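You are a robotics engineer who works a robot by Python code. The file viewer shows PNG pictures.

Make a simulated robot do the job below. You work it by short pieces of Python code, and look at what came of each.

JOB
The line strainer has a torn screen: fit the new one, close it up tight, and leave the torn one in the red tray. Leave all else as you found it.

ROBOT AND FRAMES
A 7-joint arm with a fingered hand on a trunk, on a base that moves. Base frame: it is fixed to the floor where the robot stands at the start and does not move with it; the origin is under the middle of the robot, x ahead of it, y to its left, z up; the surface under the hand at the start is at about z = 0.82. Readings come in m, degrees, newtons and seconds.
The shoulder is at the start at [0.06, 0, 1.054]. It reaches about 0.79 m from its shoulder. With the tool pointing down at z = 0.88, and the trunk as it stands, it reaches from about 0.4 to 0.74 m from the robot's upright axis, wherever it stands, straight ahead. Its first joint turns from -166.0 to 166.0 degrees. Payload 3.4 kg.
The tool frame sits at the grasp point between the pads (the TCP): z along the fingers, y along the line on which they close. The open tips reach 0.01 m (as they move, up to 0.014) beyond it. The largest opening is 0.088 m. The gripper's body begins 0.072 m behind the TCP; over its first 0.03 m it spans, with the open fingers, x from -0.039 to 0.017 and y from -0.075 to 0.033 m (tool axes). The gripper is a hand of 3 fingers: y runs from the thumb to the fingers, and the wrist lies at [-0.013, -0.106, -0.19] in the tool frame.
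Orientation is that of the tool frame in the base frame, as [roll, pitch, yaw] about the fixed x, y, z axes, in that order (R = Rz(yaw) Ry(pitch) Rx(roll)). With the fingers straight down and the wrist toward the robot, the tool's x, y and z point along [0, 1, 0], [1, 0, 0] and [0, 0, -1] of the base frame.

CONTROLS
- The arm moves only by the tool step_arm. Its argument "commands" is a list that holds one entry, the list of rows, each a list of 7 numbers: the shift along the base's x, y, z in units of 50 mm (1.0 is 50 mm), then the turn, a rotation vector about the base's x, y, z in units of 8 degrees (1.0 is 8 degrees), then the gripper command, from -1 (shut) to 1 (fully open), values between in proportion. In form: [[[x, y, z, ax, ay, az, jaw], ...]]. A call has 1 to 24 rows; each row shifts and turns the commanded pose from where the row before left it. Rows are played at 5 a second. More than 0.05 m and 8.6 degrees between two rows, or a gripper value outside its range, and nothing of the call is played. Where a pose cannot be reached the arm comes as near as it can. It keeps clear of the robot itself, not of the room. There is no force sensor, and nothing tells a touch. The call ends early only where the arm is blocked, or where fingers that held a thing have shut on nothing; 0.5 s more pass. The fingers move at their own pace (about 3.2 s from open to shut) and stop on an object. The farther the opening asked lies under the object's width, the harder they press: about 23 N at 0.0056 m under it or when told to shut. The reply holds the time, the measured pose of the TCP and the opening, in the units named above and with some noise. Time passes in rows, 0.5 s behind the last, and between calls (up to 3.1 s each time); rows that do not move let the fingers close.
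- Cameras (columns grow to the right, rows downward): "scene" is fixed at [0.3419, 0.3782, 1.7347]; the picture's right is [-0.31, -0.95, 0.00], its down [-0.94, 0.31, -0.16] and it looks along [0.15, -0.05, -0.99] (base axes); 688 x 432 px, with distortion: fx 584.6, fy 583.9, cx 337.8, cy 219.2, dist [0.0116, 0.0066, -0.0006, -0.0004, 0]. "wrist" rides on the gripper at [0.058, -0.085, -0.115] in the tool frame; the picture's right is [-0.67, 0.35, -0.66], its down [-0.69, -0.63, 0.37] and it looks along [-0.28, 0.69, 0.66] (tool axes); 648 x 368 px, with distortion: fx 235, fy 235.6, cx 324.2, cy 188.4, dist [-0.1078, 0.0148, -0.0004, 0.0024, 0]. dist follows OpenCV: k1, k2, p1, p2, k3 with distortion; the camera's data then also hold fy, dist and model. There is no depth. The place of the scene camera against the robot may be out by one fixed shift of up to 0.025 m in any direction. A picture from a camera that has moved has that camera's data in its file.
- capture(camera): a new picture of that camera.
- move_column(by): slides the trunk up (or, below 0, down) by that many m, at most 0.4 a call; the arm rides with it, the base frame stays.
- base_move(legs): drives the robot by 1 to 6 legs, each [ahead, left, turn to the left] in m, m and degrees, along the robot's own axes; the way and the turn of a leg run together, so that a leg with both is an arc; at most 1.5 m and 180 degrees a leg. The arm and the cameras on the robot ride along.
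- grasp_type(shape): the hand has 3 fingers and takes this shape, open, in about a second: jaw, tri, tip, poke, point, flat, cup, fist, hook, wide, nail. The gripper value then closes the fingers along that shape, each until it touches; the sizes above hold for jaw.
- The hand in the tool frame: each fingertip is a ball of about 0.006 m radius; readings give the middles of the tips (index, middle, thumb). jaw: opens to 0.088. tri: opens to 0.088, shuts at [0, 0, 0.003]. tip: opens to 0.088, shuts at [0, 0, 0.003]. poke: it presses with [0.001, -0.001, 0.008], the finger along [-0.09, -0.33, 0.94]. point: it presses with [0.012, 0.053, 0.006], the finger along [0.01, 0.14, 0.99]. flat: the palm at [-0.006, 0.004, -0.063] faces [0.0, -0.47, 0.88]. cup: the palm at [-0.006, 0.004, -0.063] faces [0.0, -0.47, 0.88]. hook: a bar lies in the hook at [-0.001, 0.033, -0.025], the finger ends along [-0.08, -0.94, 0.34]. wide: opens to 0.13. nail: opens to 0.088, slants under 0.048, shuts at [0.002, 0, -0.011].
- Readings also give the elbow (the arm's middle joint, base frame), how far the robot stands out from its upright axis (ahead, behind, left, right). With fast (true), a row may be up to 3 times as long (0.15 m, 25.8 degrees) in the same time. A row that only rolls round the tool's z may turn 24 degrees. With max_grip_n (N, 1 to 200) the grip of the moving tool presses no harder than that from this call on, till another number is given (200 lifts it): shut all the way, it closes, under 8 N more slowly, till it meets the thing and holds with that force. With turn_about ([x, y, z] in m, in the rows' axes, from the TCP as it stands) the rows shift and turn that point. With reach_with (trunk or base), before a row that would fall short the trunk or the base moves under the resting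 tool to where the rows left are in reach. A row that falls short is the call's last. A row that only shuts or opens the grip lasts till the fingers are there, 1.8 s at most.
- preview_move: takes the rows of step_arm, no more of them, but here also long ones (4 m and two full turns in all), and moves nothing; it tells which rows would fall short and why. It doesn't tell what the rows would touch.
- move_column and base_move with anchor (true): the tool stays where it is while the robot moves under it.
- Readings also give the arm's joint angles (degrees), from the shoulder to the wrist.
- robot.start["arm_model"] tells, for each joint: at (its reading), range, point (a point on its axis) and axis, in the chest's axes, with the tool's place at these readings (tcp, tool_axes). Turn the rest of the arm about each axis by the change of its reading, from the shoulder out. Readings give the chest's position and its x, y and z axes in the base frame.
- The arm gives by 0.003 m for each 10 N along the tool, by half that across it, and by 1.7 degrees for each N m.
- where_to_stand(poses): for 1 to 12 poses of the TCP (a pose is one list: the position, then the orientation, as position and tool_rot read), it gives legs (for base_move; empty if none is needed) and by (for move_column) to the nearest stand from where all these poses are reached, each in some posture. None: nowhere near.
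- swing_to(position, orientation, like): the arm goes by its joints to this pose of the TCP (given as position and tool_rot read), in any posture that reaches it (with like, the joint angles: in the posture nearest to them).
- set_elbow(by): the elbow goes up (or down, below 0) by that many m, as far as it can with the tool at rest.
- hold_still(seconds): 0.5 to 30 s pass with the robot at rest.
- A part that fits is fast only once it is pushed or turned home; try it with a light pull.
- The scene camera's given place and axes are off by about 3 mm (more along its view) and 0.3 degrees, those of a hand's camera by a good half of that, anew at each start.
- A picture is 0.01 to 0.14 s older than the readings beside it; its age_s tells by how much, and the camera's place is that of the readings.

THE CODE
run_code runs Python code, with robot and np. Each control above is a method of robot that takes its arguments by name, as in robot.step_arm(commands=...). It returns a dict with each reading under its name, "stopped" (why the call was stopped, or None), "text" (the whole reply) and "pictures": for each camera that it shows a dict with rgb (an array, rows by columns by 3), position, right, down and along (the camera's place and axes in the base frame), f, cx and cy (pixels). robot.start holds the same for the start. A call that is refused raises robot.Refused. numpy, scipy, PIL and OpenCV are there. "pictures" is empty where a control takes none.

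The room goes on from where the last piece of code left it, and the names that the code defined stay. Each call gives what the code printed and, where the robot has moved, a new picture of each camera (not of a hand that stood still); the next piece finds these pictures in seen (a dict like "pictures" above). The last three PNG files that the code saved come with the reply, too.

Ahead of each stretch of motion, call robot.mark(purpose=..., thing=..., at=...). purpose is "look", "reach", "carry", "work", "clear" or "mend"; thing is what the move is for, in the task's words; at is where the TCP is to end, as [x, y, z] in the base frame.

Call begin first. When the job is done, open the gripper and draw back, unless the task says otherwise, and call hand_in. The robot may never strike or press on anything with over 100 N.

Request:
begin()

```text
The code runs in /workdir/runs/start0.
t: 0.0
position: [0.5072, 0.0482, 1.0641]
tool_rot: [180.0, -0.1, 90.0]
opening: 0.0878
shape: jaw
fingertips: [[0.005, 0.0484, 0.0017], [-0.0091, 0.0502, 0.003], [-0.0001, -0.0501, 0.0014]]
joint angles: [9.4, 0.5, 15.1, 106.9, -6.0, 35.8, 9.5]
elbow: [0.0966, 0.0015, 1.3134]
trunk travel left (down, up): [-0.527, 0.063]
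robot x, y, heading: [-0.0006, -0.0004, 0.0]
stands out: [0.571, 0.245, 0.27, 0.244]
chest position: [-0.0002, 0.0013, 1.0532]
chest axes: [[1.0, 0.0, 0.0004], [0.0, 1.0, -0.0006], [-0.0004, 0.0006, 1.0]]
at 0 s; pictures: scene, wrist
```

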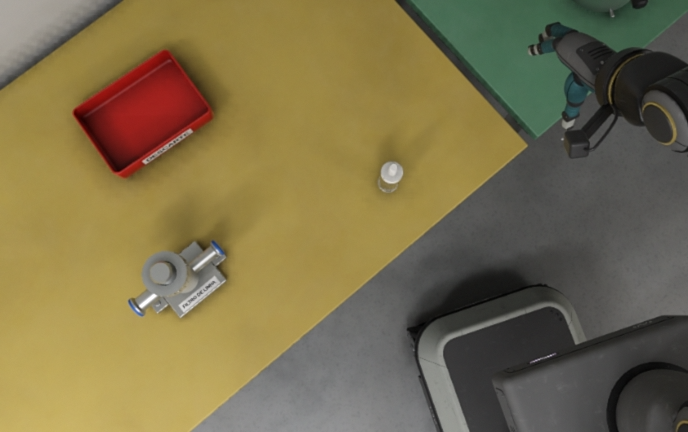

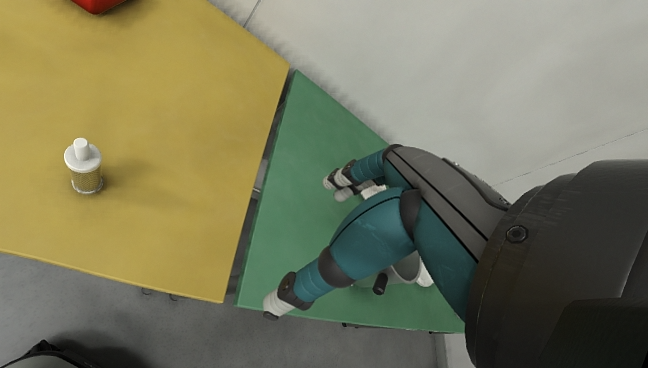

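```python
import numpy as np, cv2
from PIL import Image
s=robot.start
print({k:v for k,v in s.items() if k not in('pictures','text')})
for c,p in s['pictures'].items():
    print(c,{k:v for k,v in p.items() if k!='rgb'})
def crop(p,box,sc,name):
    im=Image.fromarray(p['rgb'] if isinstance(p,dict) else p).crop(box); im=im.resize((im.width*sc,im.height*sc),Image.BICUBIC); im.save(name)
crop(s['pictures']['scene'],(110,220,250,340),7,'a.png')
crop(s['pictures']['scene'],(360,145,420,205),12,'b.png')
crop(s['pictures']['wrist'],(45,125,125,205),10,'c.png')
```

```text
{'stopped': None, 't': 0.0, 'position': [0.5072, 0.0482, 1.0641], 'tool_rot': [180.0, -0.1, 90.0], 'opening': 0.0878, 'shape': 'jaw', 'fingertips': [[0.005, 0.0484, 0.0017], [-0.0091, 0.0502, 0.003], [-0.0001, -0.0501, 0.0014]], 'joint angles': [9.4, 0.5, 15.1, 106.9, -6.0, 35.8, 9.5], 'elbow': [0.0966, 0.0015, 1.3134], 'trunk travel left (down, up)': [-0.527, 0.063], 'robot x, y, heading': [-0.0006, -0.0004, 0.0], 'stands out': [0.571, 0.245, 0.27, 0.244], 'chest position': [-0.0002, 0.0013, 1.0532], 'chest axes': [[1.0, 0.0, 0.0004], [0.0, 1.0, -0.0006], [-0.0004, 0.0006, 1.0]], 'arm_model': {'at': [9.36, 0.51, 15.15, 106.94, -6.04, 35.84, 9.46], 'range': [[-164.0, 164.0], [-84.0, 118.0], [-147.0, 147.0], [2.0, 147.0], [-164.0, 164.0], [-115.0, 115.0], [-172.0, 172.0]], 'point': [[0.0604, -0.0006, -0.1532], [0.0604, -0.0006, 0.0003], [0.0611, -0.0008, 0.0784], [0.0969, 0.0023, 0.2604], [0.2014, 0.0129, 0.2632], [0.4019, 0.0334, 0.1999], [0.444, 0.0335, 0.144]], 'axis': [[-0.0004, 0.0006, -1.0], [0.1626, 0.9867, 0.0005], [0.0092, -0.0021, 1.0], [-0.1008, 0.9949, 0.003], [0.949, 0.0971, -0.2999], [-0.1317, 0.9865, -0.0975], [0.6016, 0.0014, -0.7988]], 'slides': [False, False, False, False, False, False, False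], 'tcp': [0.5077, 0.0464, 0.0101], 'tool_axes': [[-0.0005, 1.0, 0.0014], [1.0, 0.0005, -0.0003], [-0.0003, 0.0014, -1.0]]}}
scene {'position': array([0.3419, 0.3782, 1.7347]), 'right': array([-0.3116, -0.9502,  0.    ]), 'down': array([-0.9384,  0.3077, -0.1573]), 'along': array([ 0.1495, -0.049 , -0.9875]), 'f': 584.6, 'cx': 337.8, 'cy': 219.2, 'fy': 583.9, 'dist': array([ 0.0116,  0.0066, -0.0006, -0.0004,  0.    ]), 'model': 'radial', 'age_s': 0.036}
wrist {'position': array([0.421 , 0.1062, 1.178 ]), 'right': array([ 0.3491, -0.6691,  0.6559]), 'down': array([-0.6283, -0.6866, -0.3659]), 'along': array([ 0.6952, -0.2843, -0.6601]), 'f': 235.0, 'cx': 324.2, 'cy': 188.4, 'fy': 235.6, 'dist': array([-0.1078,  0.0148, -0.0004,  0.0024,  0.    ]), 'model': 'radial', 'age_s': 0.022}
at 0 s; pictures: a.png, b.png, c.png
```

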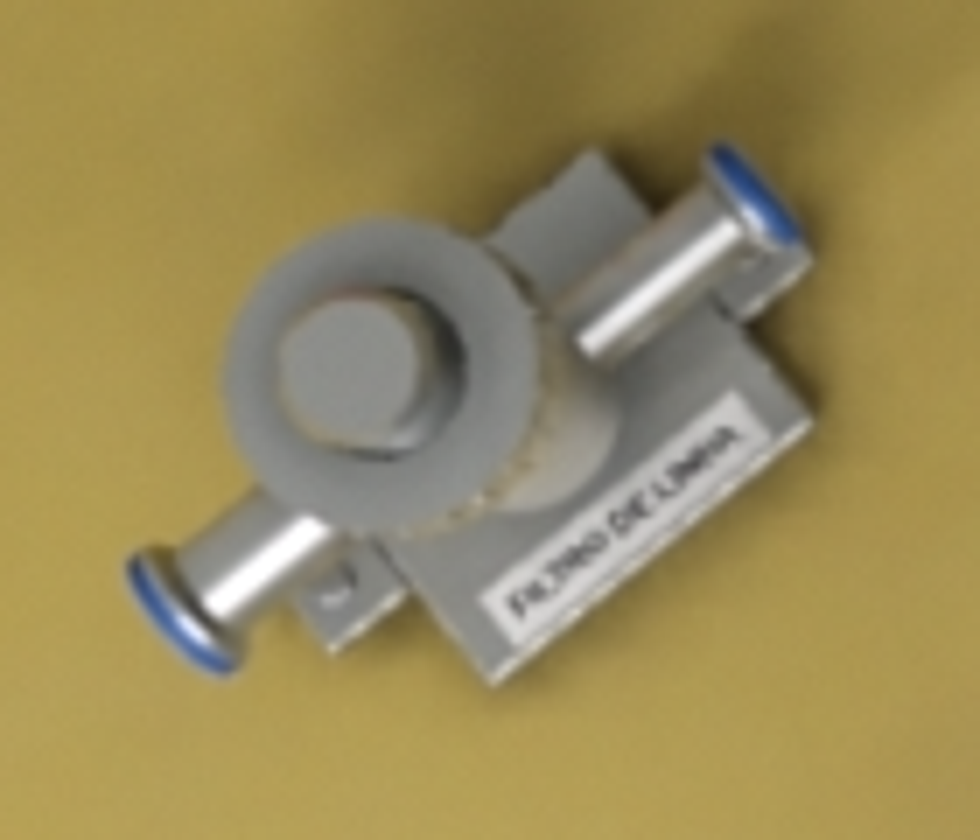

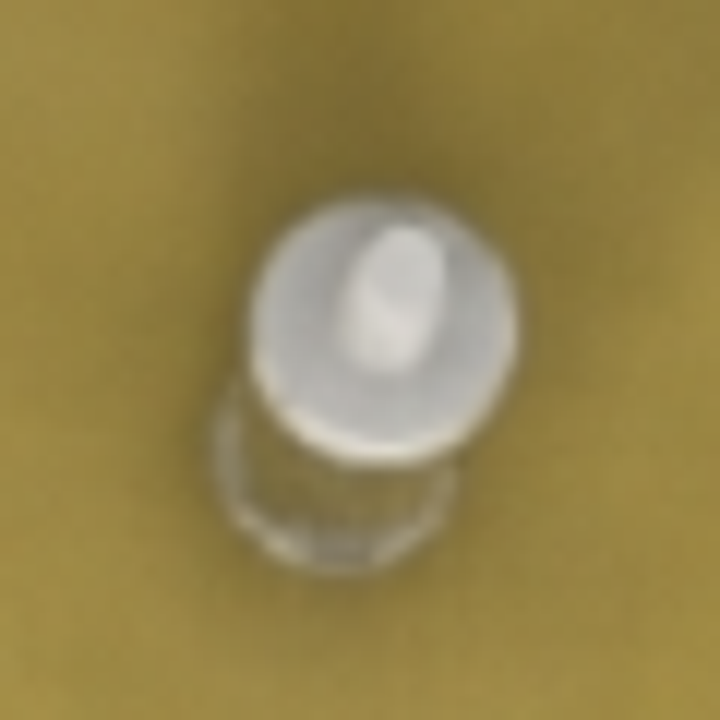

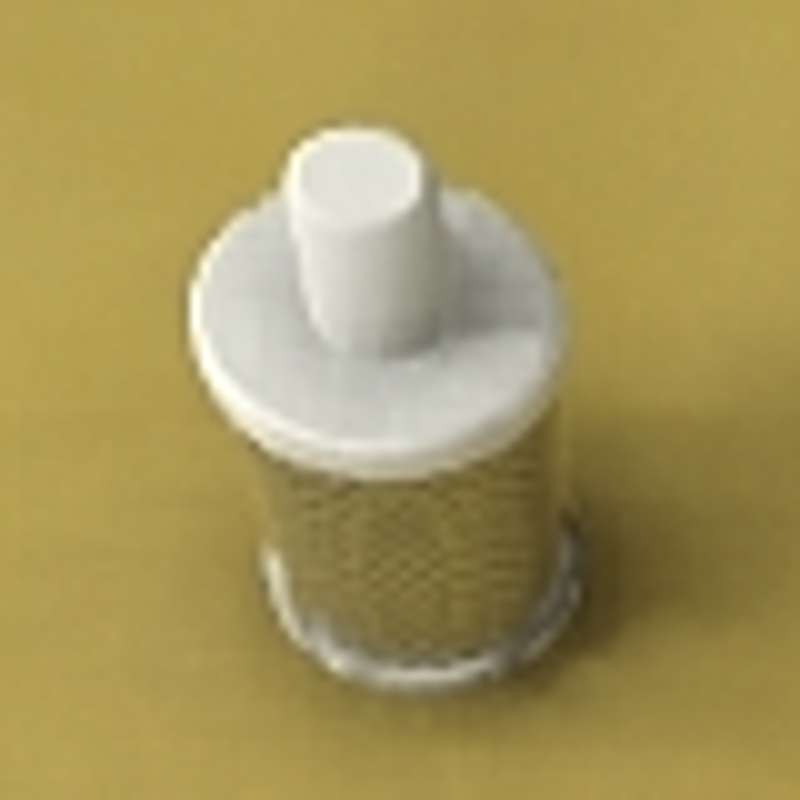

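```python
from scipy.spatial.transform import Rotation as Rot
def K(p): return np.array([[p['f'],0,p['cx']],[0,p['fy'],p['cy']],[0,0,1.]])
def ray(p,u,v):
    n=cv2.undistortPointsIter(np.array([[[u,v]]],float),K(p),np.array(p['dist'],float),None,None,(3,100,1e-9))[0,0]
    d=n[0]*np.array(p['right'])+n[1]*np.array(p['down'])+np.array(p['along']); return np.array(p['position']),d/np.linalg.norm(d)
def onz(p,u,v,z):
    o,d=ray(p,u,v); return o+d*(z-o[2])/d[2]
def proj(p,X):
    X=np.atleast_2d(X)-np.array(p['position']); M=np.array([p['right'],p['down'],p['along']])
    c=X@M.T
    return cv2.projectPoints(c.astype(float),np.zeros(3),np.zeros(3),K(p),np.array(p['dist'],float))[0][:,0]
def tri(obs):
    A=np.zeros((3,3));b=np.zeros(3);rs=[]
    for p,u,v in obs:
        o,d=ray(p,u,v);M=np.eye(3)-np.outer(d,d);A+=M;b+=M@o;rs.append((o,M))
    X=np.linalg.solve(A,b); return X,[round(float(np.linalg.norm(M@(X-o))),4) for o,M in rs]
np.set_printoptions(precision=4,suppress=True)
S0=s['pictures']['scene'];W0=s['pictures']['wrist']
def cp(box,sc,x,y): return (box[0]+x/sc-0.5,box[1]+y/sc-0.5)
bS=(360,145);bW=(45,125)
print('stub top',tri([(S0,*cp(bS,12,403,268)),(W0,*cp(bW,10,357,178))]))
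print('flange top',tri([(S0,*cp(bS,12,386,322)),(W0,*cp(bW,10,377,315))]))
print('bottom',tri([(S0,*cp(bS,12,337,450)),(W0,*cp(bW,10,424,565))]))
print('corner',tri([(S0,527,146),(W0,223,302)]))
print('green corner',tri([(S0,538,138),(W0,236,306)]))
for z in (0.80,0.82,0.84):
    print(z,'edge',onz(S0,527,146,z),onz(S0,191,431,z),onz(S0,396,0,z))
    print(' plate',[onz(S0,*cp((110,220),7,*q),z) for q in [(492,682),(812,422),(332,652),(812,260),(594,150)]])
    print(' tray',[onz(S0,*q,z+.04) for q in [(73,110),(166,49),(214,115),(122,178)]])
for z in (.9,.93,.96,.99): print(z,onz(S0,*cp((110,220),7,350,370),z),onz(S0,*cp((110,220),7,380,372),z))
crop(S0,(0,0,688,432),2,'a.png');crop(W0,(0,0,648,368),2,'b.png')
```

```text
stub top (array([0.5088, 0.2383, 0.9103]), [0.006, 0.006])
flange top (array([0.5083, 0.2379, 0.8836]), [0.0062, 0.0062])
bottom (array([0.5078, 0.2383, 0.8162]), [0.0058, 0.0058])
corner (array([ 0.5002, -0.0073,  0.7865]), [0.0046, 0.0046])
green corner (array([ 0.5084, -0.0325,  0.7781]), [0.0052, 0.0052])
0.8 edge [ 0.5024 -0.0029  0.8   ] [0.2415 0.647  0.8   ] [0.8149 0.1178 0.8   ]
 plate [array([0.4126, 0.6169, 0.8   ]), array([0.4462, 0.5321, 0.8   ]), array([0.4303, 0.6493, 0.8   ]), array([0.4817, 0.5217, 0.8   ]), array([0.5216, 0.562 , 0.8   ])]
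 tray [array([0.7759, 0.6793, 0.84  ]), array([0.8297, 0.5112, 0.84  ]), array([0.6987, 0.4688, 0.84  ]), array([0.6445, 0.6341, 0.84  ])]
0.82 edge [0.499  0.0052 0.82  ] [0.2437 0.6413 0.82  ] [0.8048 0.1234 0.82  ]
 plate [array([0.4111, 0.6118, 0.82  ]), array([0.4439, 0.5288, 0.82  ]), array([0.4284, 0.6435, 0.82  ]), array([0.4787, 0.5186, 0.82  ]), array([0.5177, 0.5581, 0.82  ])]
 tray [array([0.7662, 0.6725, 0.86  ]), array([0.8188, 0.5082, 0.86  ]), array([0.6907, 0.4667, 0.86  ]), array([0.6377, 0.6284, 0.86  ])]
0.84 edge [0.4955 0.0134 0.84  ] [0.2458 0.6355 0.84  ] [0.7947 0.129  0.84  ]
 plate [array([0.4096, 0.6067, 0.84  ]), array([0.4417, 0.5256, 0.84  ]), array([0.4265, 0.6377, 0.84  ]), array([0.4757, 0.5155, 0.84  ]), array([0.5139, 0.5542, 0.84  ])]
 tray [array([0.7565, 0.6658, 0.88  ]), array([0.8079, 0.5053, 0.88  ]), array([0.6827, 0.4647, 0.88  ]), array([0.631 , 0.6227, 0.88  ])]
0.9 [0.4744 0.6018 0.9   ] [0.4721 0.5961 0.9   ]
0.93 [0.4696 0.5938 0.93  ] [0.4674 0.5883 0.93  ]
0.96 [0.4649 0.5857 0.96  ] [0.4627 0.5805 0.96  ]
0.99 [0.4601 0.5777 0.99  ] [0.4581 0.5726 0.99  ]
at 0 s; pictures: a.png, b.png
```

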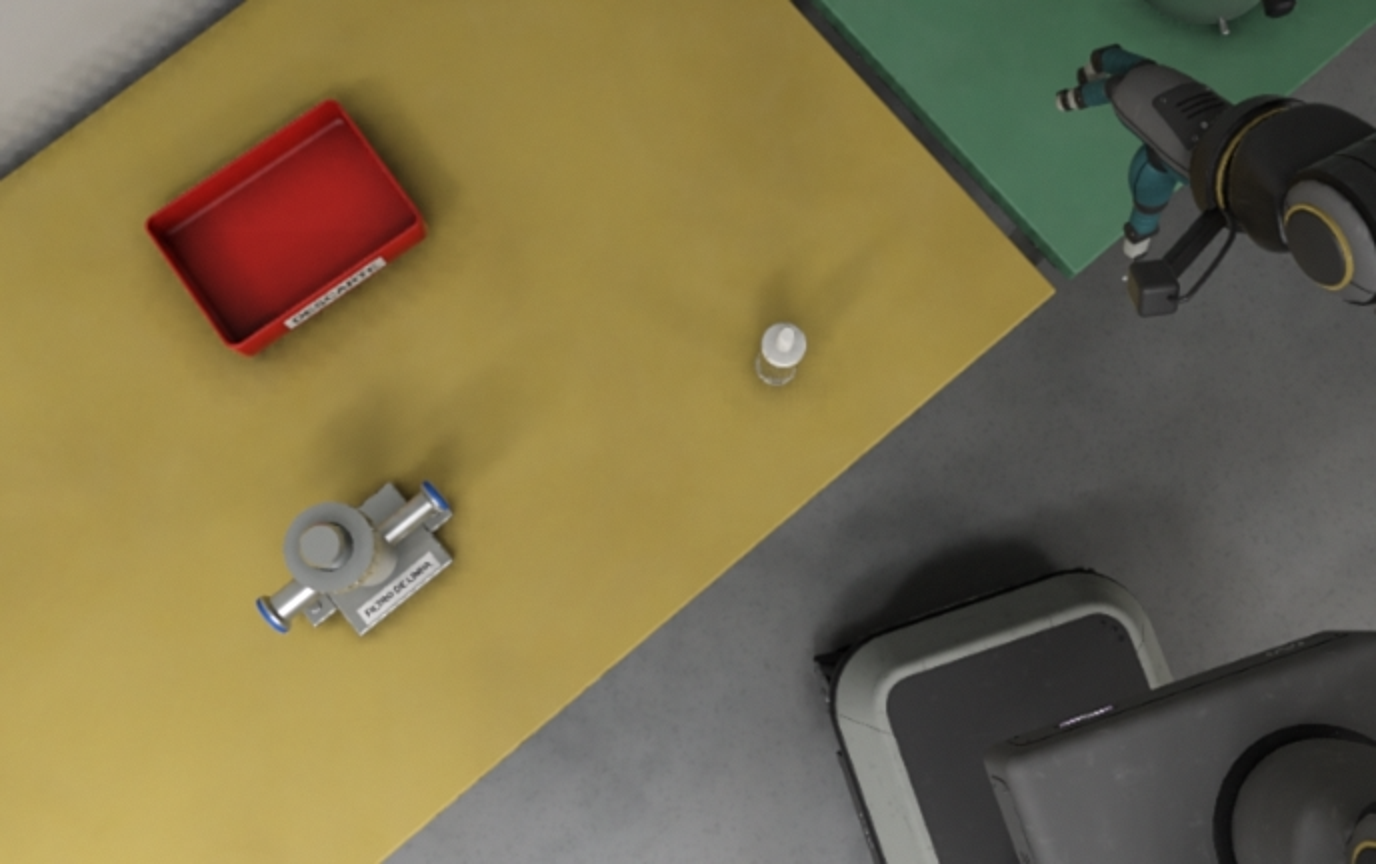

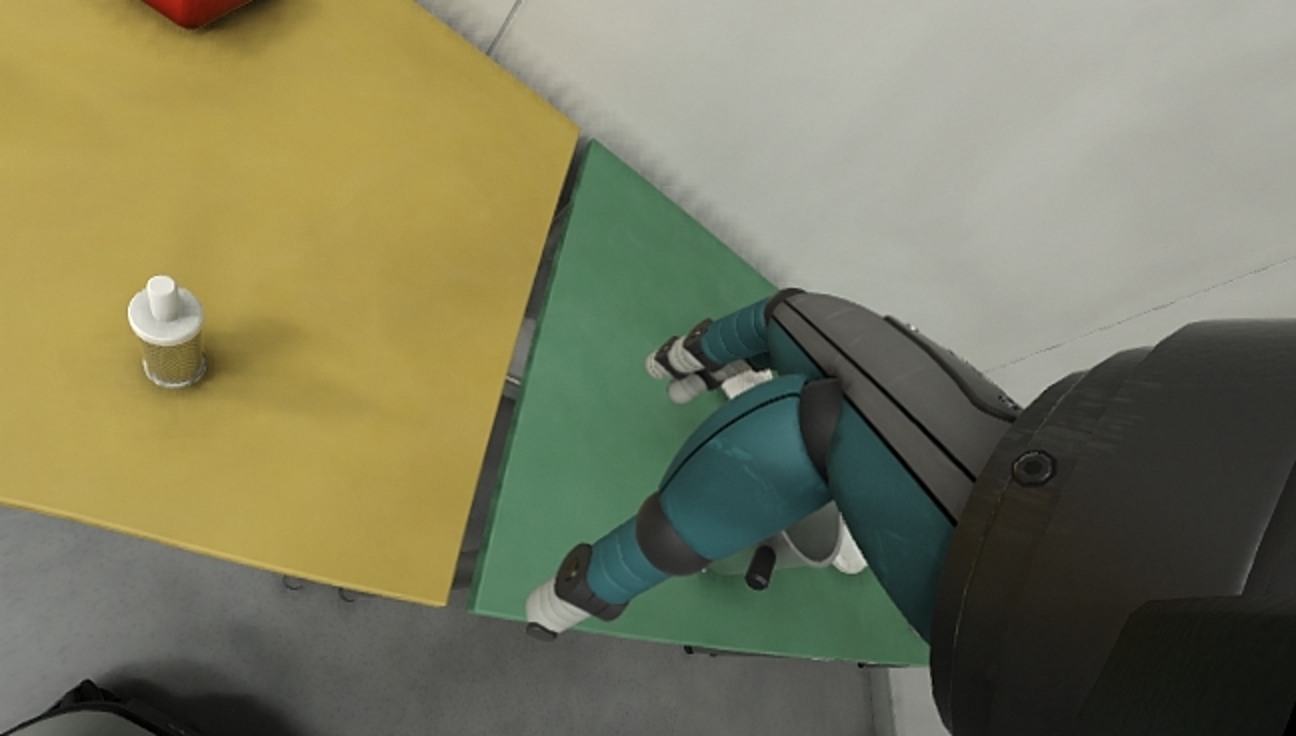

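```python
def Rm(r): return Rot.from_euler('xyz',r['tool_rot'],degrees=True).as_matrix()
R0=Rm(s);P0=np.array(s['position'])
tips=np.array(s['fingertips'])@R0.T+P0
print(proj(S0,tips),proj(W0,tips))
crop(S0,(515,10,615,170),6,'a.png')
crop(W0,(250,140,420,330),5,'b.png')
for z in (.81,.82,.83):
  print(z,'bottom',onz(W0,*cp(bW,10,424,565),z),onz(S0,*cp(bS,12,337,450),z))
  print('corner',onz(W0,223,302,z),onz(S0,527,146,z))
```

```text
[[537.203   58.9375]
 [547.1464  54.6345]
 [571.2354 131.8483]] [[332.629  180.9012]
 [343.6596 192.2777]
 [277.7052 303.4307]]
0.81 bottom [0.5033 0.2405 0.81  ] [0.5148 0.2368 0.81  ]
corner [0.4911 0.0004 0.81  ] [0.5007 0.0011 0.81  ]
0.82 bottom [0.501  0.2369 0.82  ] [0.5129 0.2383 0.82  ]
corner [0.4892 0.0033 0.82  ] [0.499  0.0052 0.82  ]
0.83 bottom [0.4988 0.2332 0.83  ] [0.511  0.2398 0.83  ]
corner [0.4873 0.0062 0.83  ] [0.4973 0.0093 0.83  ]
at 0 s; pictures: a.png, b.png
```

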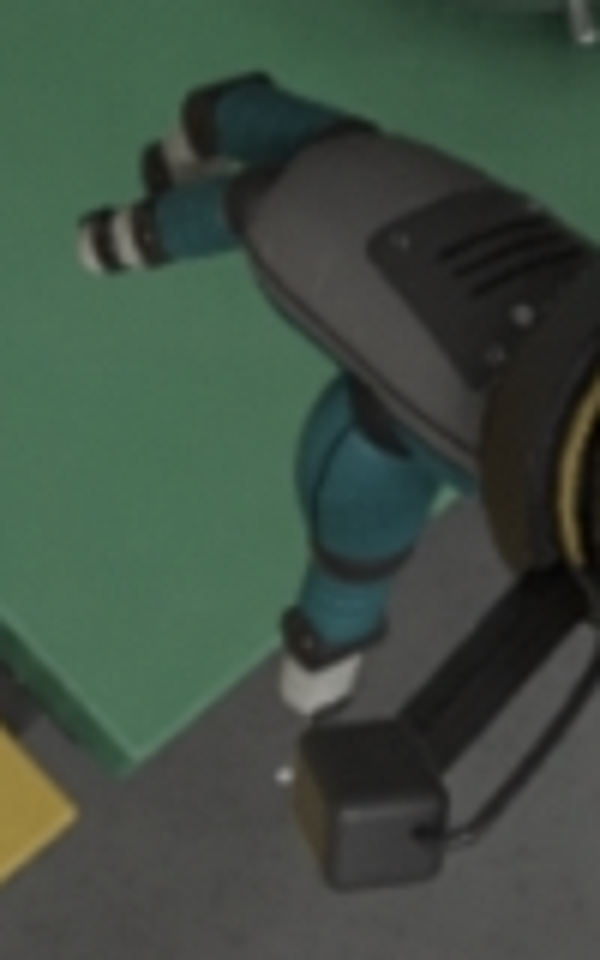

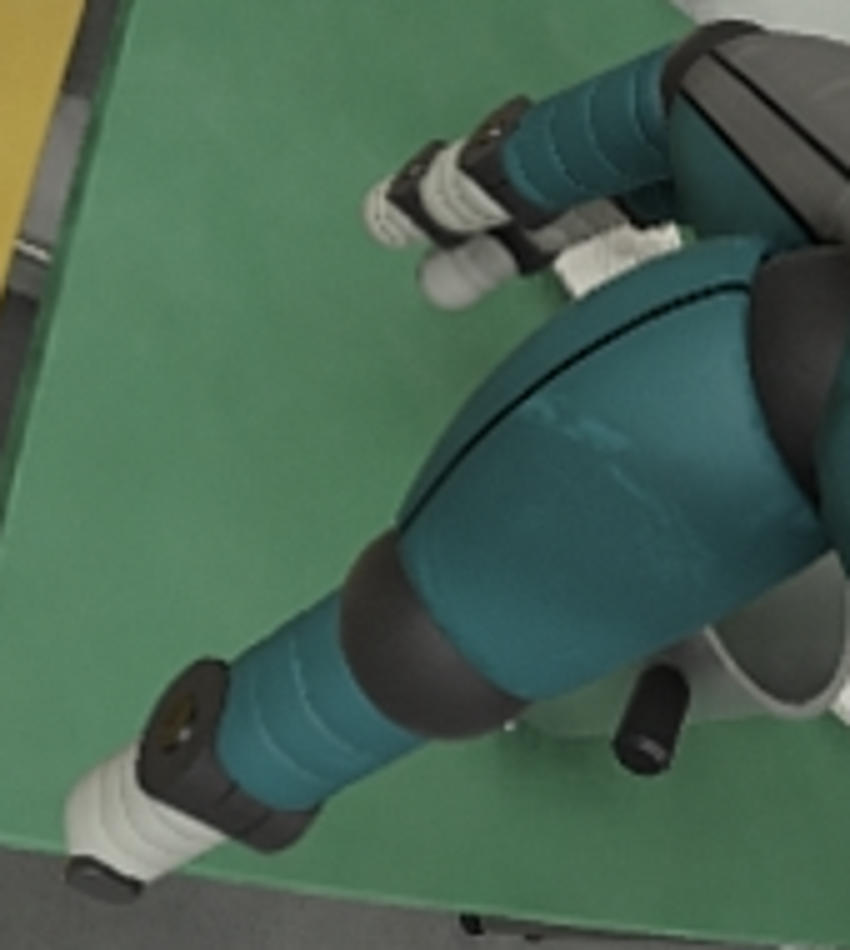

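```python
SH=np.array([-0.011,-0.0025,0.0])
def SC(p): q=dict(p); q['position']=np.array(p['position'])+SH; return q
am=s['arm_model']
AT=np.array(am['at']);RG=np.array(am['range']);PT=np.array(am['point']);AX=np.array(am['axis']);AX/=np.linalg.norm(AX,axis=1)[:,None]
def fk(q,allp=False):
    R=np.eye(3);t=np.zeros(3);pts=[]
    for i in range(7):
        pts.append(R@PT[i]+t)
        Ri=cv2.Rodrigues(AX[i]*np.radians(q[i]-AT[i]))[0]; ti=PT[i]-Ri@PT[i]
        t=R@ti+t;R=R@Ri
    out=(R@np.array(am['tcp'])+t,R@np.array(am['tool_axes']).T)
    return out+(pts,) if allp else out
from scipy.optimize import least_squares
def Ry_(yaw): return Rot.from_euler('xyz',[180,0,yaw],degrees=True).as_matrix()
def ik(P,R,q0):
    def f(q):
        p,r=fk(q); return np.r_[(p-P)*10,Rot.from_matrix(r@R.T).as_rotvec()*2,(q-q0)*2e-4]
    o=least_squares(f,np.clip(q0,RG[:,0]+3.1,RG[:,1]-3.1),bounds=(RG[:,0]+3,RG[:,1]-3))
    return o.x,np.linalg.norm(o.fun[:6])
for d in (0.42,0.48,0.54,0.6):
  for z in (-0.08,):
    q,_=ik(np.array([d,0,z]),Ry_(90),AT)
    print('d',d,'z',z,q.round())
    for sg in (1,-1):
        qq=q.copy();last=0
        for a in range(10,270,10):
            q2,e=ik(np.array([d,0,z]),Ry_(90+sg*a),qq)
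            if e>0.01:break
            qq=q2;last=a
            if a%60==0: print('   ',sg*a,qq.round())
        print('  max',sg*last,qq.round())
poses=[[0.454,0.577,0.97,180,0,y] for y in (30,110,190)]+[[0.501,0.237,0.9,180,0,90],[0.71,0.565,0.9,180,0,110],[0.454,0.577,1.08,180,0,110]]
print(robot.where_to_stand(poses=poses)['text'])
for q in [(415,330),(430,431),(545,286),(578,310),(420,345)]:
    print(onz(SC(S0),*q,0.25),onz(SC(S0),*q,0.1))
```

```text
d 0.42 z -0.08 [  4. -12.   1. 137.   6.  18.  -8.]
    60 [  -6.    5.  -24.  119.   47.   57. -105.]
    120 [  -3.   26.  -18.   93.   33.   92. -143.]
    180 [  18.   35.   27.   82.   -9.  104. -169.]
  max 200 [  35.   46.   61.   84.  -34.  111. -169.]
    -60 [ 34.  -0.  51. 125. -46.  55. 104.]
    -120 [ 20.  26.  42.  98. -38.  95. 151.]
    -180 [-26.  36. -35.  82.  14. 105. 169.]
  max -190 [-34.  43. -52.  81.  27. 109. 169.]
d 0.48 z -0.08 [ 14.   1.  12. 124.   3.  18.  -5.]
    60 [ 29.  17.  16. 105.  39.  54. -96.]
    120 [  23.   40.   21.   72.   17.   92. -127.]
  max 160 [  15.   49.   24.   57.   -2.  111. -153.]
    -60 [ -1.  12.  13. 111. -48.  57. 101.]
    -120 [ -7.  34.   8.  79. -30.  95. 139.]
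  max -170 [-10.  47. -12.  58.   2. 112. 169.]
d 0.54 z -0.08 [ 14.  13.  14. 109.  -6.  21.   3.]
    60 [ 45.  36.  45.  87.  13.  52. -76.]
    120 [  24.   63.   45.   40.   -6.  104. -114.]
  max 120 [  24.   63.   45.   40.   -6.  104. -114.]
    -60 [-18.  23.  -8.  95. -39.  56.  92.]
    -120 [-17.  50. -12.  53. -20. 101. 127.]
  max -130 [-15.  56. -13.  43. -16. 108. 133.]
d 0.6 z -0.08 [11. 26. 12. 92. -9. 26.  5.]
    60 [ 36.  50.  46.  65.   1.  59. -68.]
  max 90 [ 20.  69.  46.  24.  -5.  94. -91.]
    -60 [-22.  37. -18.  75. -28.  58.  82.]
  max -100 [-18.  62. -20.  34. -18.  97. 105.]
legs: [[0.225, 0.375, 0.0]]
by: -0.2
[0.2292 0.2063 0.25  ] [0.2189 0.1892 0.1   ]
[-0.0097  0.2517  0.25  ] [-0.0441  0.2392  0.1   ]
[ 0.2303 -0.1414  0.25  ] [ 0.2202 -0.1937  0.1   ]
[ 0.1489 -0.1979  0.25  ] [ 0.1305 -0.2558  0.1   ]
[0.1907 0.2066 0.25  ] [0.1766 0.1896 0.1   ]
at 0 s; pictures: scene, wrist
```

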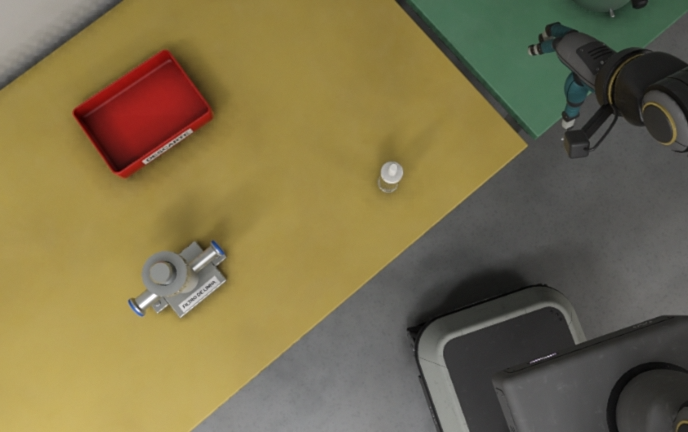

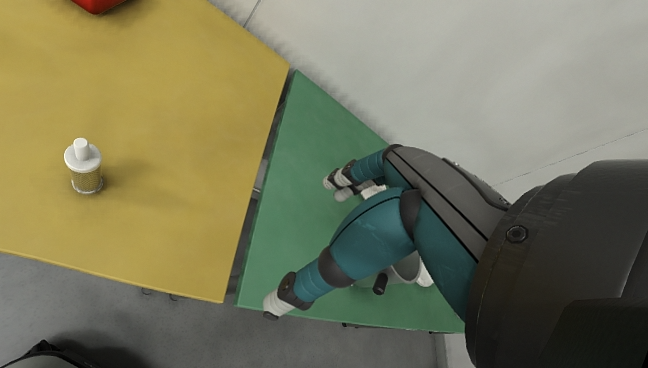

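```python
th=np.radians(21.8);V=np.array([[np.sin(th),-(1-np.cos(th))],[1-np.cos(th),np.sin(th)]])/th
a,l=np.linalg.solve(V,[0.020,0.311]);print(a,l)
robot.mark(purpose='reach',thing='line strainer cap',at=[0.473,0.544,1.064])
r=robot.base_move(legs=[[float(a),float(l),21.8]]);print(r['text'])
```

```text
0.07892305484783592 0.3034342364418184
t: 2.4
position: [0.4757, 0.5429, 1.0639]
tool_rot: [179.9, 0.0, 111.6]
opening: 0.0877
shape: jaw
fingertips: [[0.005, 0.0484, 0.0017], [-0.0091, 0.0502, 0.003], [-0.0001, -0.0501, 0.0014]]
joint angles: [9.3, 0.5, 15.2, 107.0, -6.2, 35.8, 9.6]
elbow: [0.1099, 0.3493, 1.3138]
trunk travel left (down, up): [-0.527, 0.063]
robot x, y, heading: [0.0235, 0.3122, 21.5]
stands out: [0.571, 0.277, 0.271, 0.263]
chest position: [0.0208, 0.3114, 1.0538]
chest axes: [[0.9297, 0.3683, 0.0004], [-0.3682, 0.9297, -0.0007], [-0.0006, 0.0006, 1.0]]
at 2 s; pictures: scene, wrist
```

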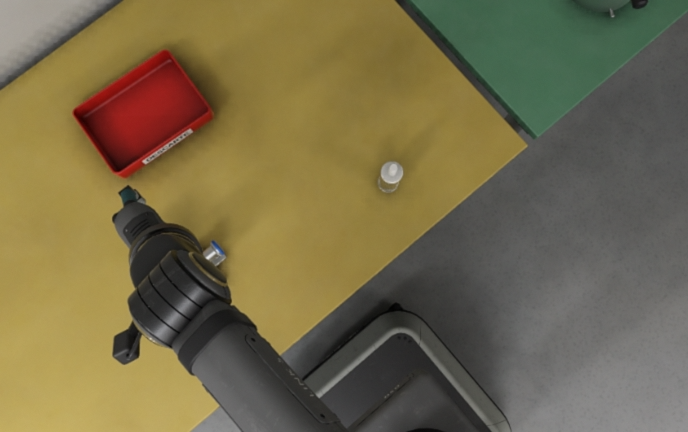

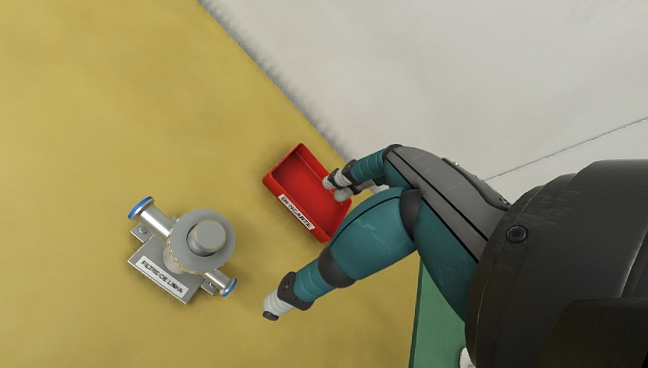

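```python
W1=seen['wrist'];S1=seen['scene'];r1=r
crop(W1,(120,185,250,315),8,'a.png')
crop(W1,(250,130,370,250),8,'b.png')
crop(S0,(60,40,230,190),6,'c.png')
print({k:v for k,v in W1.items() if k!='rgb'})
```

```text
{'position': array([0.3739, 0.5654, 1.1783]), 'right': array([ 0.5703, -0.4944,  0.6559]), 'down': array([-0.3326, -0.8692, -0.366 ]), 'along': array([ 0.7511, -0.0094, -0.6601]), 'f': 235.0, 'cx': 324.2, 'cy': 188.4, 'fy': 235.6, 'dist': array([-0.1078,  0.0148, -0.0004,  0.0024,  0.    ]), 'model': 'radial', 'age_s': 0.03}
at 2 s; pictures: a.png, b.png, c.png
```

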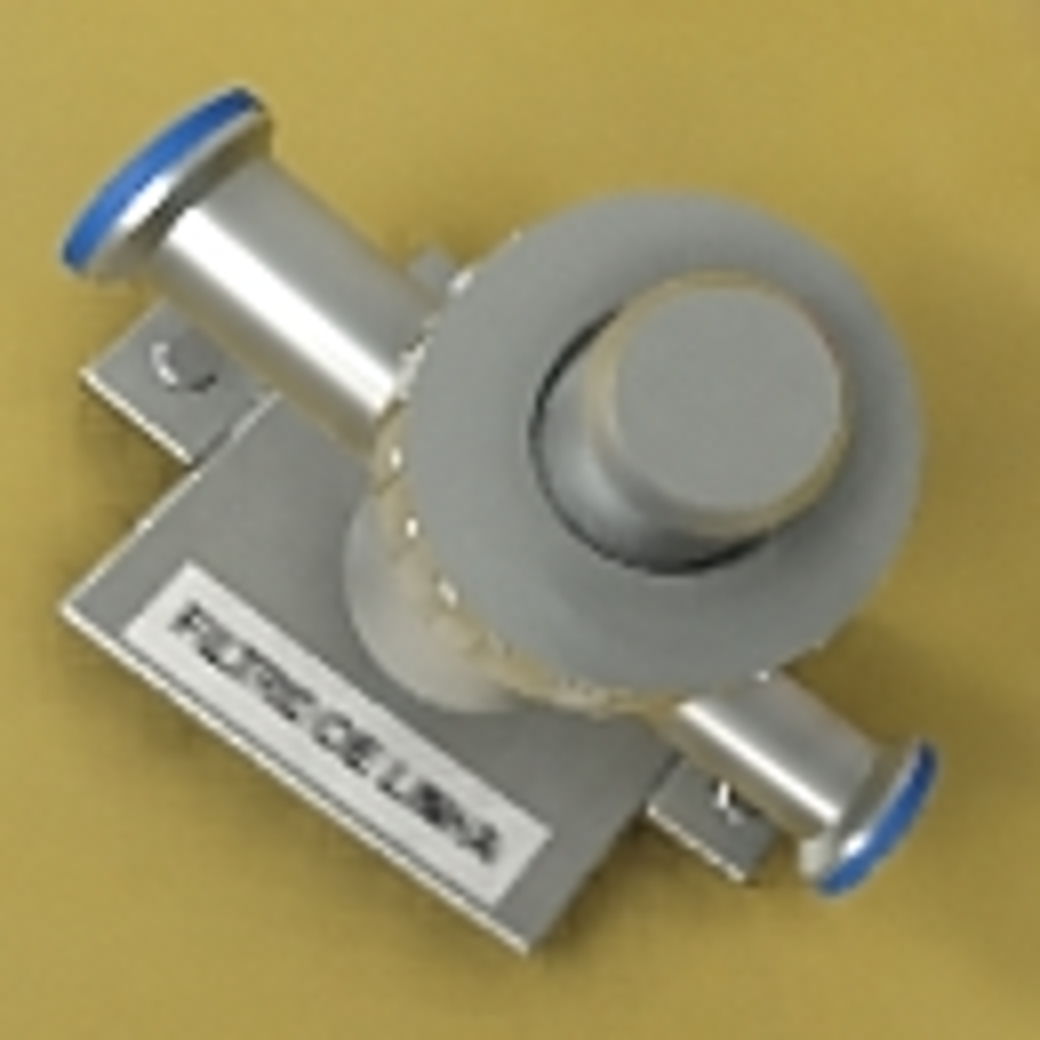

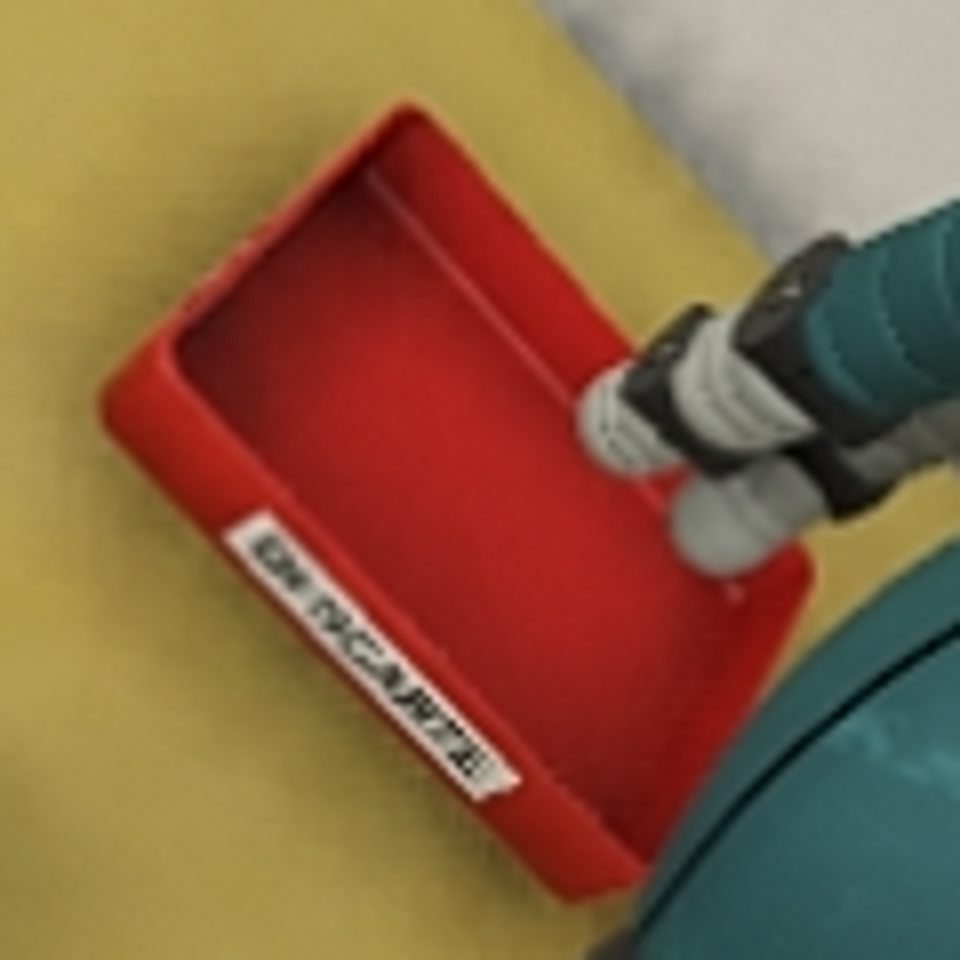

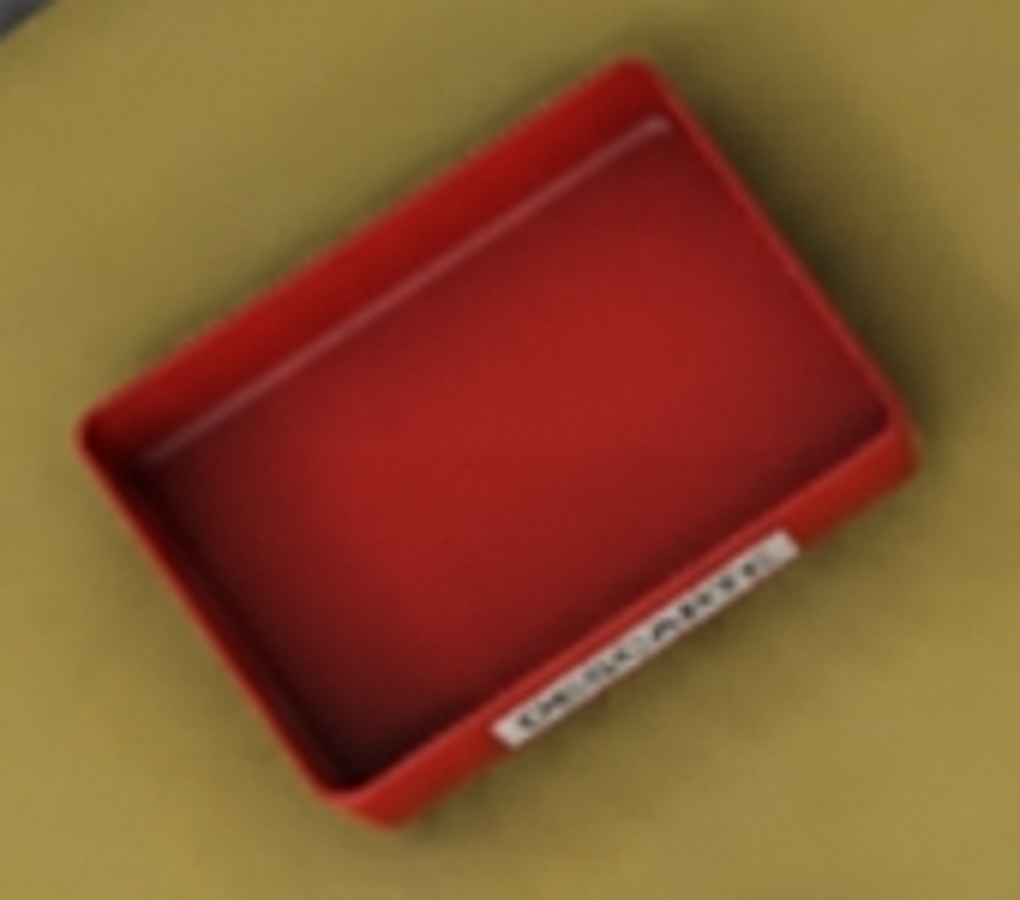

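```python
bA=(110,220);bB=(120,185)
pairs=[((S0,cp(bA,7,492,682)),(W1,cp(bB,8,62,606))),((S0,cp(bA,7,812,420)),(W1,cp(bB,8,526,950))),
((S0,cp(bA,7,332,652)),(W1,cp(bB,8,82,373))),((S0,cp(bA,7,812,260)),(W1,cp(bB,8,745,880))),
((S0,cp(bA,7,478,597)),(W1,cp(bB,8,188,562))),((S0,cp(bA,7,513,645)),(W1,cp(bB,8,122,634))),
((S0,cp(bA,7,737,390)),(W1,cp(bB,8,553,832))),((S0,cp(bA,7,772,436)),(W1,cp(bB,8,500,905))),
((S0,cp(bA,7,350,370)),(W1,cp(bB,8,727,398))),
((S0,cp(bS,12,403,268)),(W0,cp(bW,10,357,178))),((S0,cp(bS,12,386,322)),(W0,cp(bW,10,377,315))),((S0,cp(bS,12,337,450)),(W0,cp(bW,10,424,565))),
((S0,(526.8,145.5)),(W0,(222.5,302))),
((S0,cp((60,40),6,80,430)),(W1,cp((250,130),8,410,103))),((S0,cp((60,40),6,338,796)),(W1,cp((250,130),8,168,345))),((S0,cp((60,40),6,640,60)),(W1,cp((250,130),8,812,570)))]
def sh(p,d): q=dict(p);q['position']=np.array(p['position'])+d;return q
def res(x):
    out=[]
    for i,((a,ua),(b,ub)) in enumerate(pairs):
        X=x[3+3*i:6+3*i]
        out+=list(proj(sh(a,x[:3]),X)[0]-ua)+list(proj(b,X)[0]-ub)
    out+=list((x[:3]-SH)/0.01)
    return np.array(out)
x0=np.r_[SH,np.concatenate([tri([(SC(a),*ua),(b,*ub)])[0] for (a,ua),(b,ub) in pairs])]
o=least_squares(res,x0);print(o.x.reshape(-1,3),np.abs(o.fun).max(),np.std(o.fun))
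SH=o.x[:3].copy()
def circ(p,pts,z):
    Q=np.array([onz(p,u,v,z)[:2] for u,v in pts]);A=np.c_[2*Q,np.ones(len(Q))];c=np.linalg.lstsq(A,(Q**2).sum(1),rcond=None)[0];R=np.sqrt(c[2]+c[0]**2+c[1]**2)
    return np.r_[c[:2],2*R,np.std(np.linalg.norm(Q-c[:2],axis=1))]
ringW=[cp(bB,8,*q) for q in [(670,190),(800,225),(890,315),(924,430),(890,570),(800,657),(670,690),(540,660),(445,570),(410,440),(445,320),(540,225)]]
ringS=[cp(bA,7,*q) for q in [(380,217),(490,258),(538,370),(495,478),(385,527),(270,485),(223,375),(268,262)]]
for z in (.93,.94,.95,.96): print(z,circ(W1,ringW,z),circ(SC(S0),ringS,z))
```

```text
[[-0.0096 -0.002  -0.0098]
 [ 0.4005  0.6044  0.8316]
 [ 0.4328  0.5239  0.8271]
 [ 0.4166  0.6338  0.8371]
 [ 0.4658  0.5134  0.8307]
 [ 0.418   0.6018  0.8335]
 [ 0.4053  0.5961  0.8389]
 [ 0.4444  0.5374  0.8292]
 [ 0.432   0.5325  0.8314]
 [ 0.4517  0.5779  0.971 ]
 [ 0.5021  0.2374  0.9125]
 [ 0.5016  0.237   0.8858]
 [ 0.5015  0.2375  0.8182]
 [ 0.4934 -0.0035  0.794 ]
 [ 0.7548  0.6713  0.85  ]
 [ 0.6387  0.6322  0.8537]
 [ 0.8079  0.5057  0.8505]] 0.9751067732064634 0.2068411032281709
0.93 [0.4602 0.5789 0.0636 0.0002] [0.4565 0.5836 0.0607 0.0004]
0.94 [0.4567 0.5784 0.061  0.0002] [0.4549 0.581  0.0599 0.0004]
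0.95 [0.4532 0.5778 0.0585 0.0002] [0.4533 0.5784 0.0591 0.0004]
0.96 [0.4498 0.5773 0.0559 0.0002] [0.4518 0.5758 0.0584 0.0004]
at 2 s; pictures: none, as the robot has not moved
```

```python
def overlay(p,circles,box,sc,name,pts=()):
    im=np.array(Image.fromarray(p['rgb']).crop(box).resize(((box[2]-box[0])*sc,(box[3]-box[1])*sc),Image.BICUBIC))
    for c in circles:
        t=np.linspace(0,2*np.pi,60,endpoint=False)
        X=np.c_[c[0]+c[3]/2*np.cos(t),c[1]+c[3]/2*np.sin(t),0*t+c[2]]
        for u,v in proj(p,X): cv2.circle(im,(int((u+.5-box[0])*sc),int((v+.5-box[1])*sc)),1,(255,0,0),-1)
    for X in pts:
        u,v=proj(p,X)[0];cv2.circle(im,(int((u+.5-box[0])*sc),int((v+.5-box[1])*sc)),3,(255,0,255),-1)
    Image.fromarray(im).save(name)
C=np.array([0.4533,0.578])
overlay(W1,[(*C,.95,.059),(*C,.93,.06),(*C,.971,.026),(*C,.83,.044)],(120,185,250,315),8,'a.png')
cmdP=np.array(r['position']);cmdR=Rm(r);jaw=1.0
def rows_for(poses,jaws,P=None,R=None):
    P=cmdP if P is None else P;R=cmdR if R is None else R;rows=[]
    for (p,Rr),j in zip(poses,jaws):
        rows.append([*((np.array(p)-P)/0.05),*(Rot.from_matrix(Rr@R.T).as_rotvec(degrees=True)/8),j]);P=np.array(p);R=Rr
    return [[float(v) for v in w] for w in rows]
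ps=[(np.r_[C,1.0],Ry_(10)),(np.r_[C,.942],Ry_(10))]+[(np.r_[C,.942],Ry_(y)) for y in range(30,271,20)]
print(robot.preview_move(commands=[rows_for(ps,[1]*len(ps))])['text'])
```

```text
every row is in reach
fingertips at the last pose, as now bent (base frame): [[0.404, 0.572, 0.94], [0.403, 0.586, 0.939], [0.503, 0.577, 0.941]]
at 2 s; pictures: scene, wrist, a.png
```

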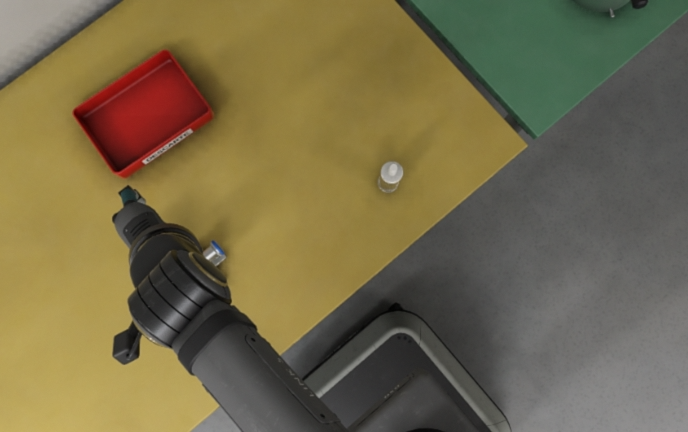

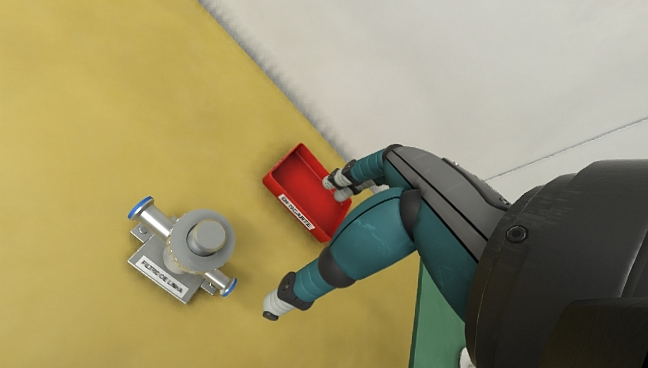

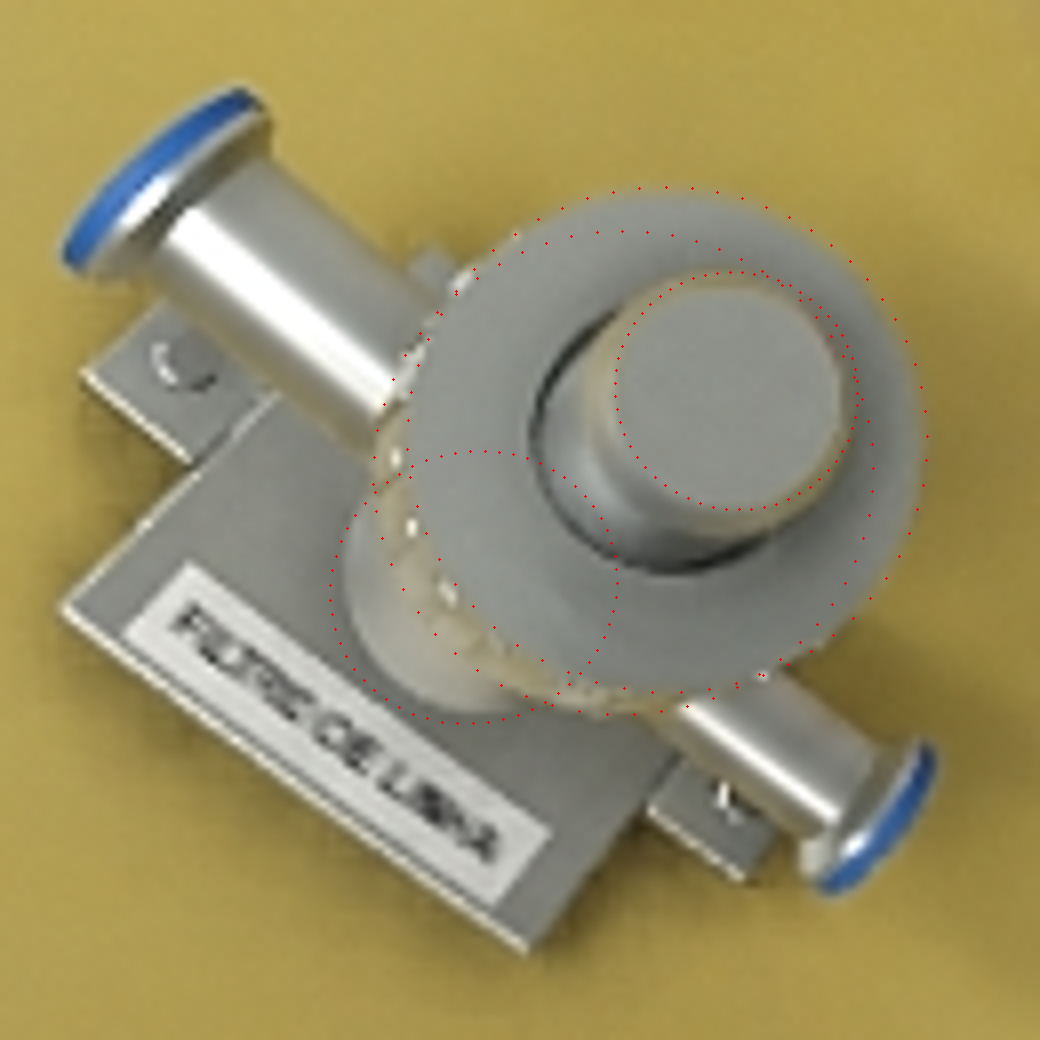

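```python
def J(w): return float(np.clip(w/0.088*2-1,-1,1))
cmdYaw=111.6
def show(r): print('t',r['t'],'pos',r['position'],'rot',r['tool_rot'],'open',r['opening'],'q',r['joint angles'],'stop',r['stopped'],'\n   err mm',((np.array(r['position'])-cmdP)*1000).round(1),'rot err',Rot.from_matrix(Rm(r)@cmdR.T).as_rotvec(degrees=True).round(2),'tips',r['fingertips'])
def play(poses,jaws,**kw):
    global cmdP,cmdR,jaw,r
    for i in range(0,len(poses),24):
        r=robot.step_arm(commands=[rows_for(poses[i:i+24],jaws[i:i+24])],**kw)
        cmdP=np.array(poses[i:i+24][-1][0],float);cmdR=poses[i:i+24][-1][1];jaw=jaws[i:i+24][-1]
        show(r)
        if r['stopped']: print(r['text']);raise RuntimeError('stopped')
    return r
def seg(P0,y0,P1,y1,n,ease=False):
    out=[]
    for k in range(1,n+1):
        t=k/n; u=(3*t*t-2*t**3) if ease else t
        out.append((np.array(P0)+(np.array(P1)-np.array(P0))*u,Ry_(y0+(y1-y0)*t)))
    return out
robot.mark(purpose='reach',thing='line strainer cap',at=[*map(float,C),0.942])
ps=seg(cmdP,111.6,np.r_[C,0.995],15,12,True)
play(ps,[1.0]*12);cmdYaw=15
W2=r['pictures']['wrist']
u,v=proj(W2,np.r_[C,.94])[0].astype(int);bx=(u-80,v-80,u+80,v+80);print(bx)
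overlay(W2,[(*C,.95,.059),(*C,.93,.06),(*C,.971,.026)],bx,6,'a.png')
```

```text
t 6.1 pos [0.4552, 0.5768, 0.9962] rot [-180.0, -0.2, 15.3] open 0.0877 q [-15.0, 34.4, 13.1, 74.5, -37.5, 94.2, 128.4] stop None 
   err mm [ 1.9 -1.2  1.2] rot err [ 0.05 -0.19  0.3 ] tips [[0.005, 0.0484, 0.0017], [-0.0091, 0.0502, 0.003], [-0.0001, -0.0501, 0.0014]]
Traceback (most recent call last):
  File "code9", line 22, in <module>
    W2=r['pictures']['wrist']
       ~~~~~~~~~~~~~^^^^^^^^^
KeyError: 'wrist'
at 6 s; pictures: scene, wrist
```

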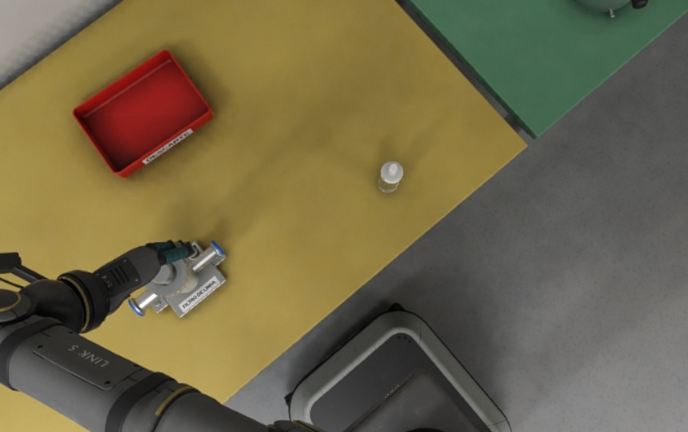

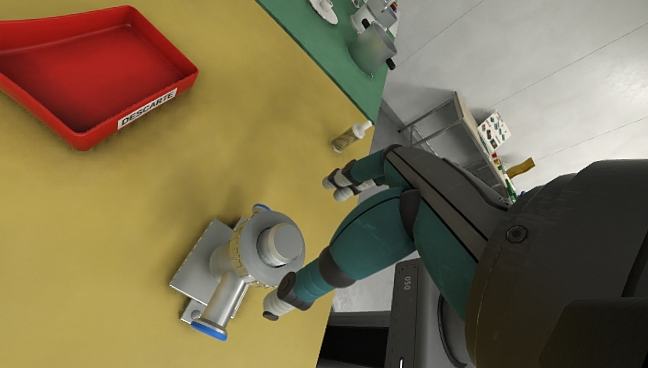

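```python
def cap(c='wrist'):
    global rc
    rc=robot.capture(camera=c); return rc['pictures'][c]
W2=cap();print(rc['text'])
u,v=proj(W2,np.r_[C,.94])[0].astype(int);bx=(u-60,v-60,u+60,v+60);print(bx)
overlay(W2,[(*C,.95,.059),(*C,.93,.06),(*C,.971,.026)],bx,8,'a.png')
crop(W2,bx,8,'b.png')
overlay(W2,[(.5017,.2373,.82,.034),(.5017,.2373,.886,.034),(.5017,.2373,.912,.012)],(315,105,385,165),12,'c.png')
```

```text
taken
(np.int64(211), np.int64(188), np.int64(331), np.int64(308))
at 6 s; pictures: a.png, b.png, c.png
```

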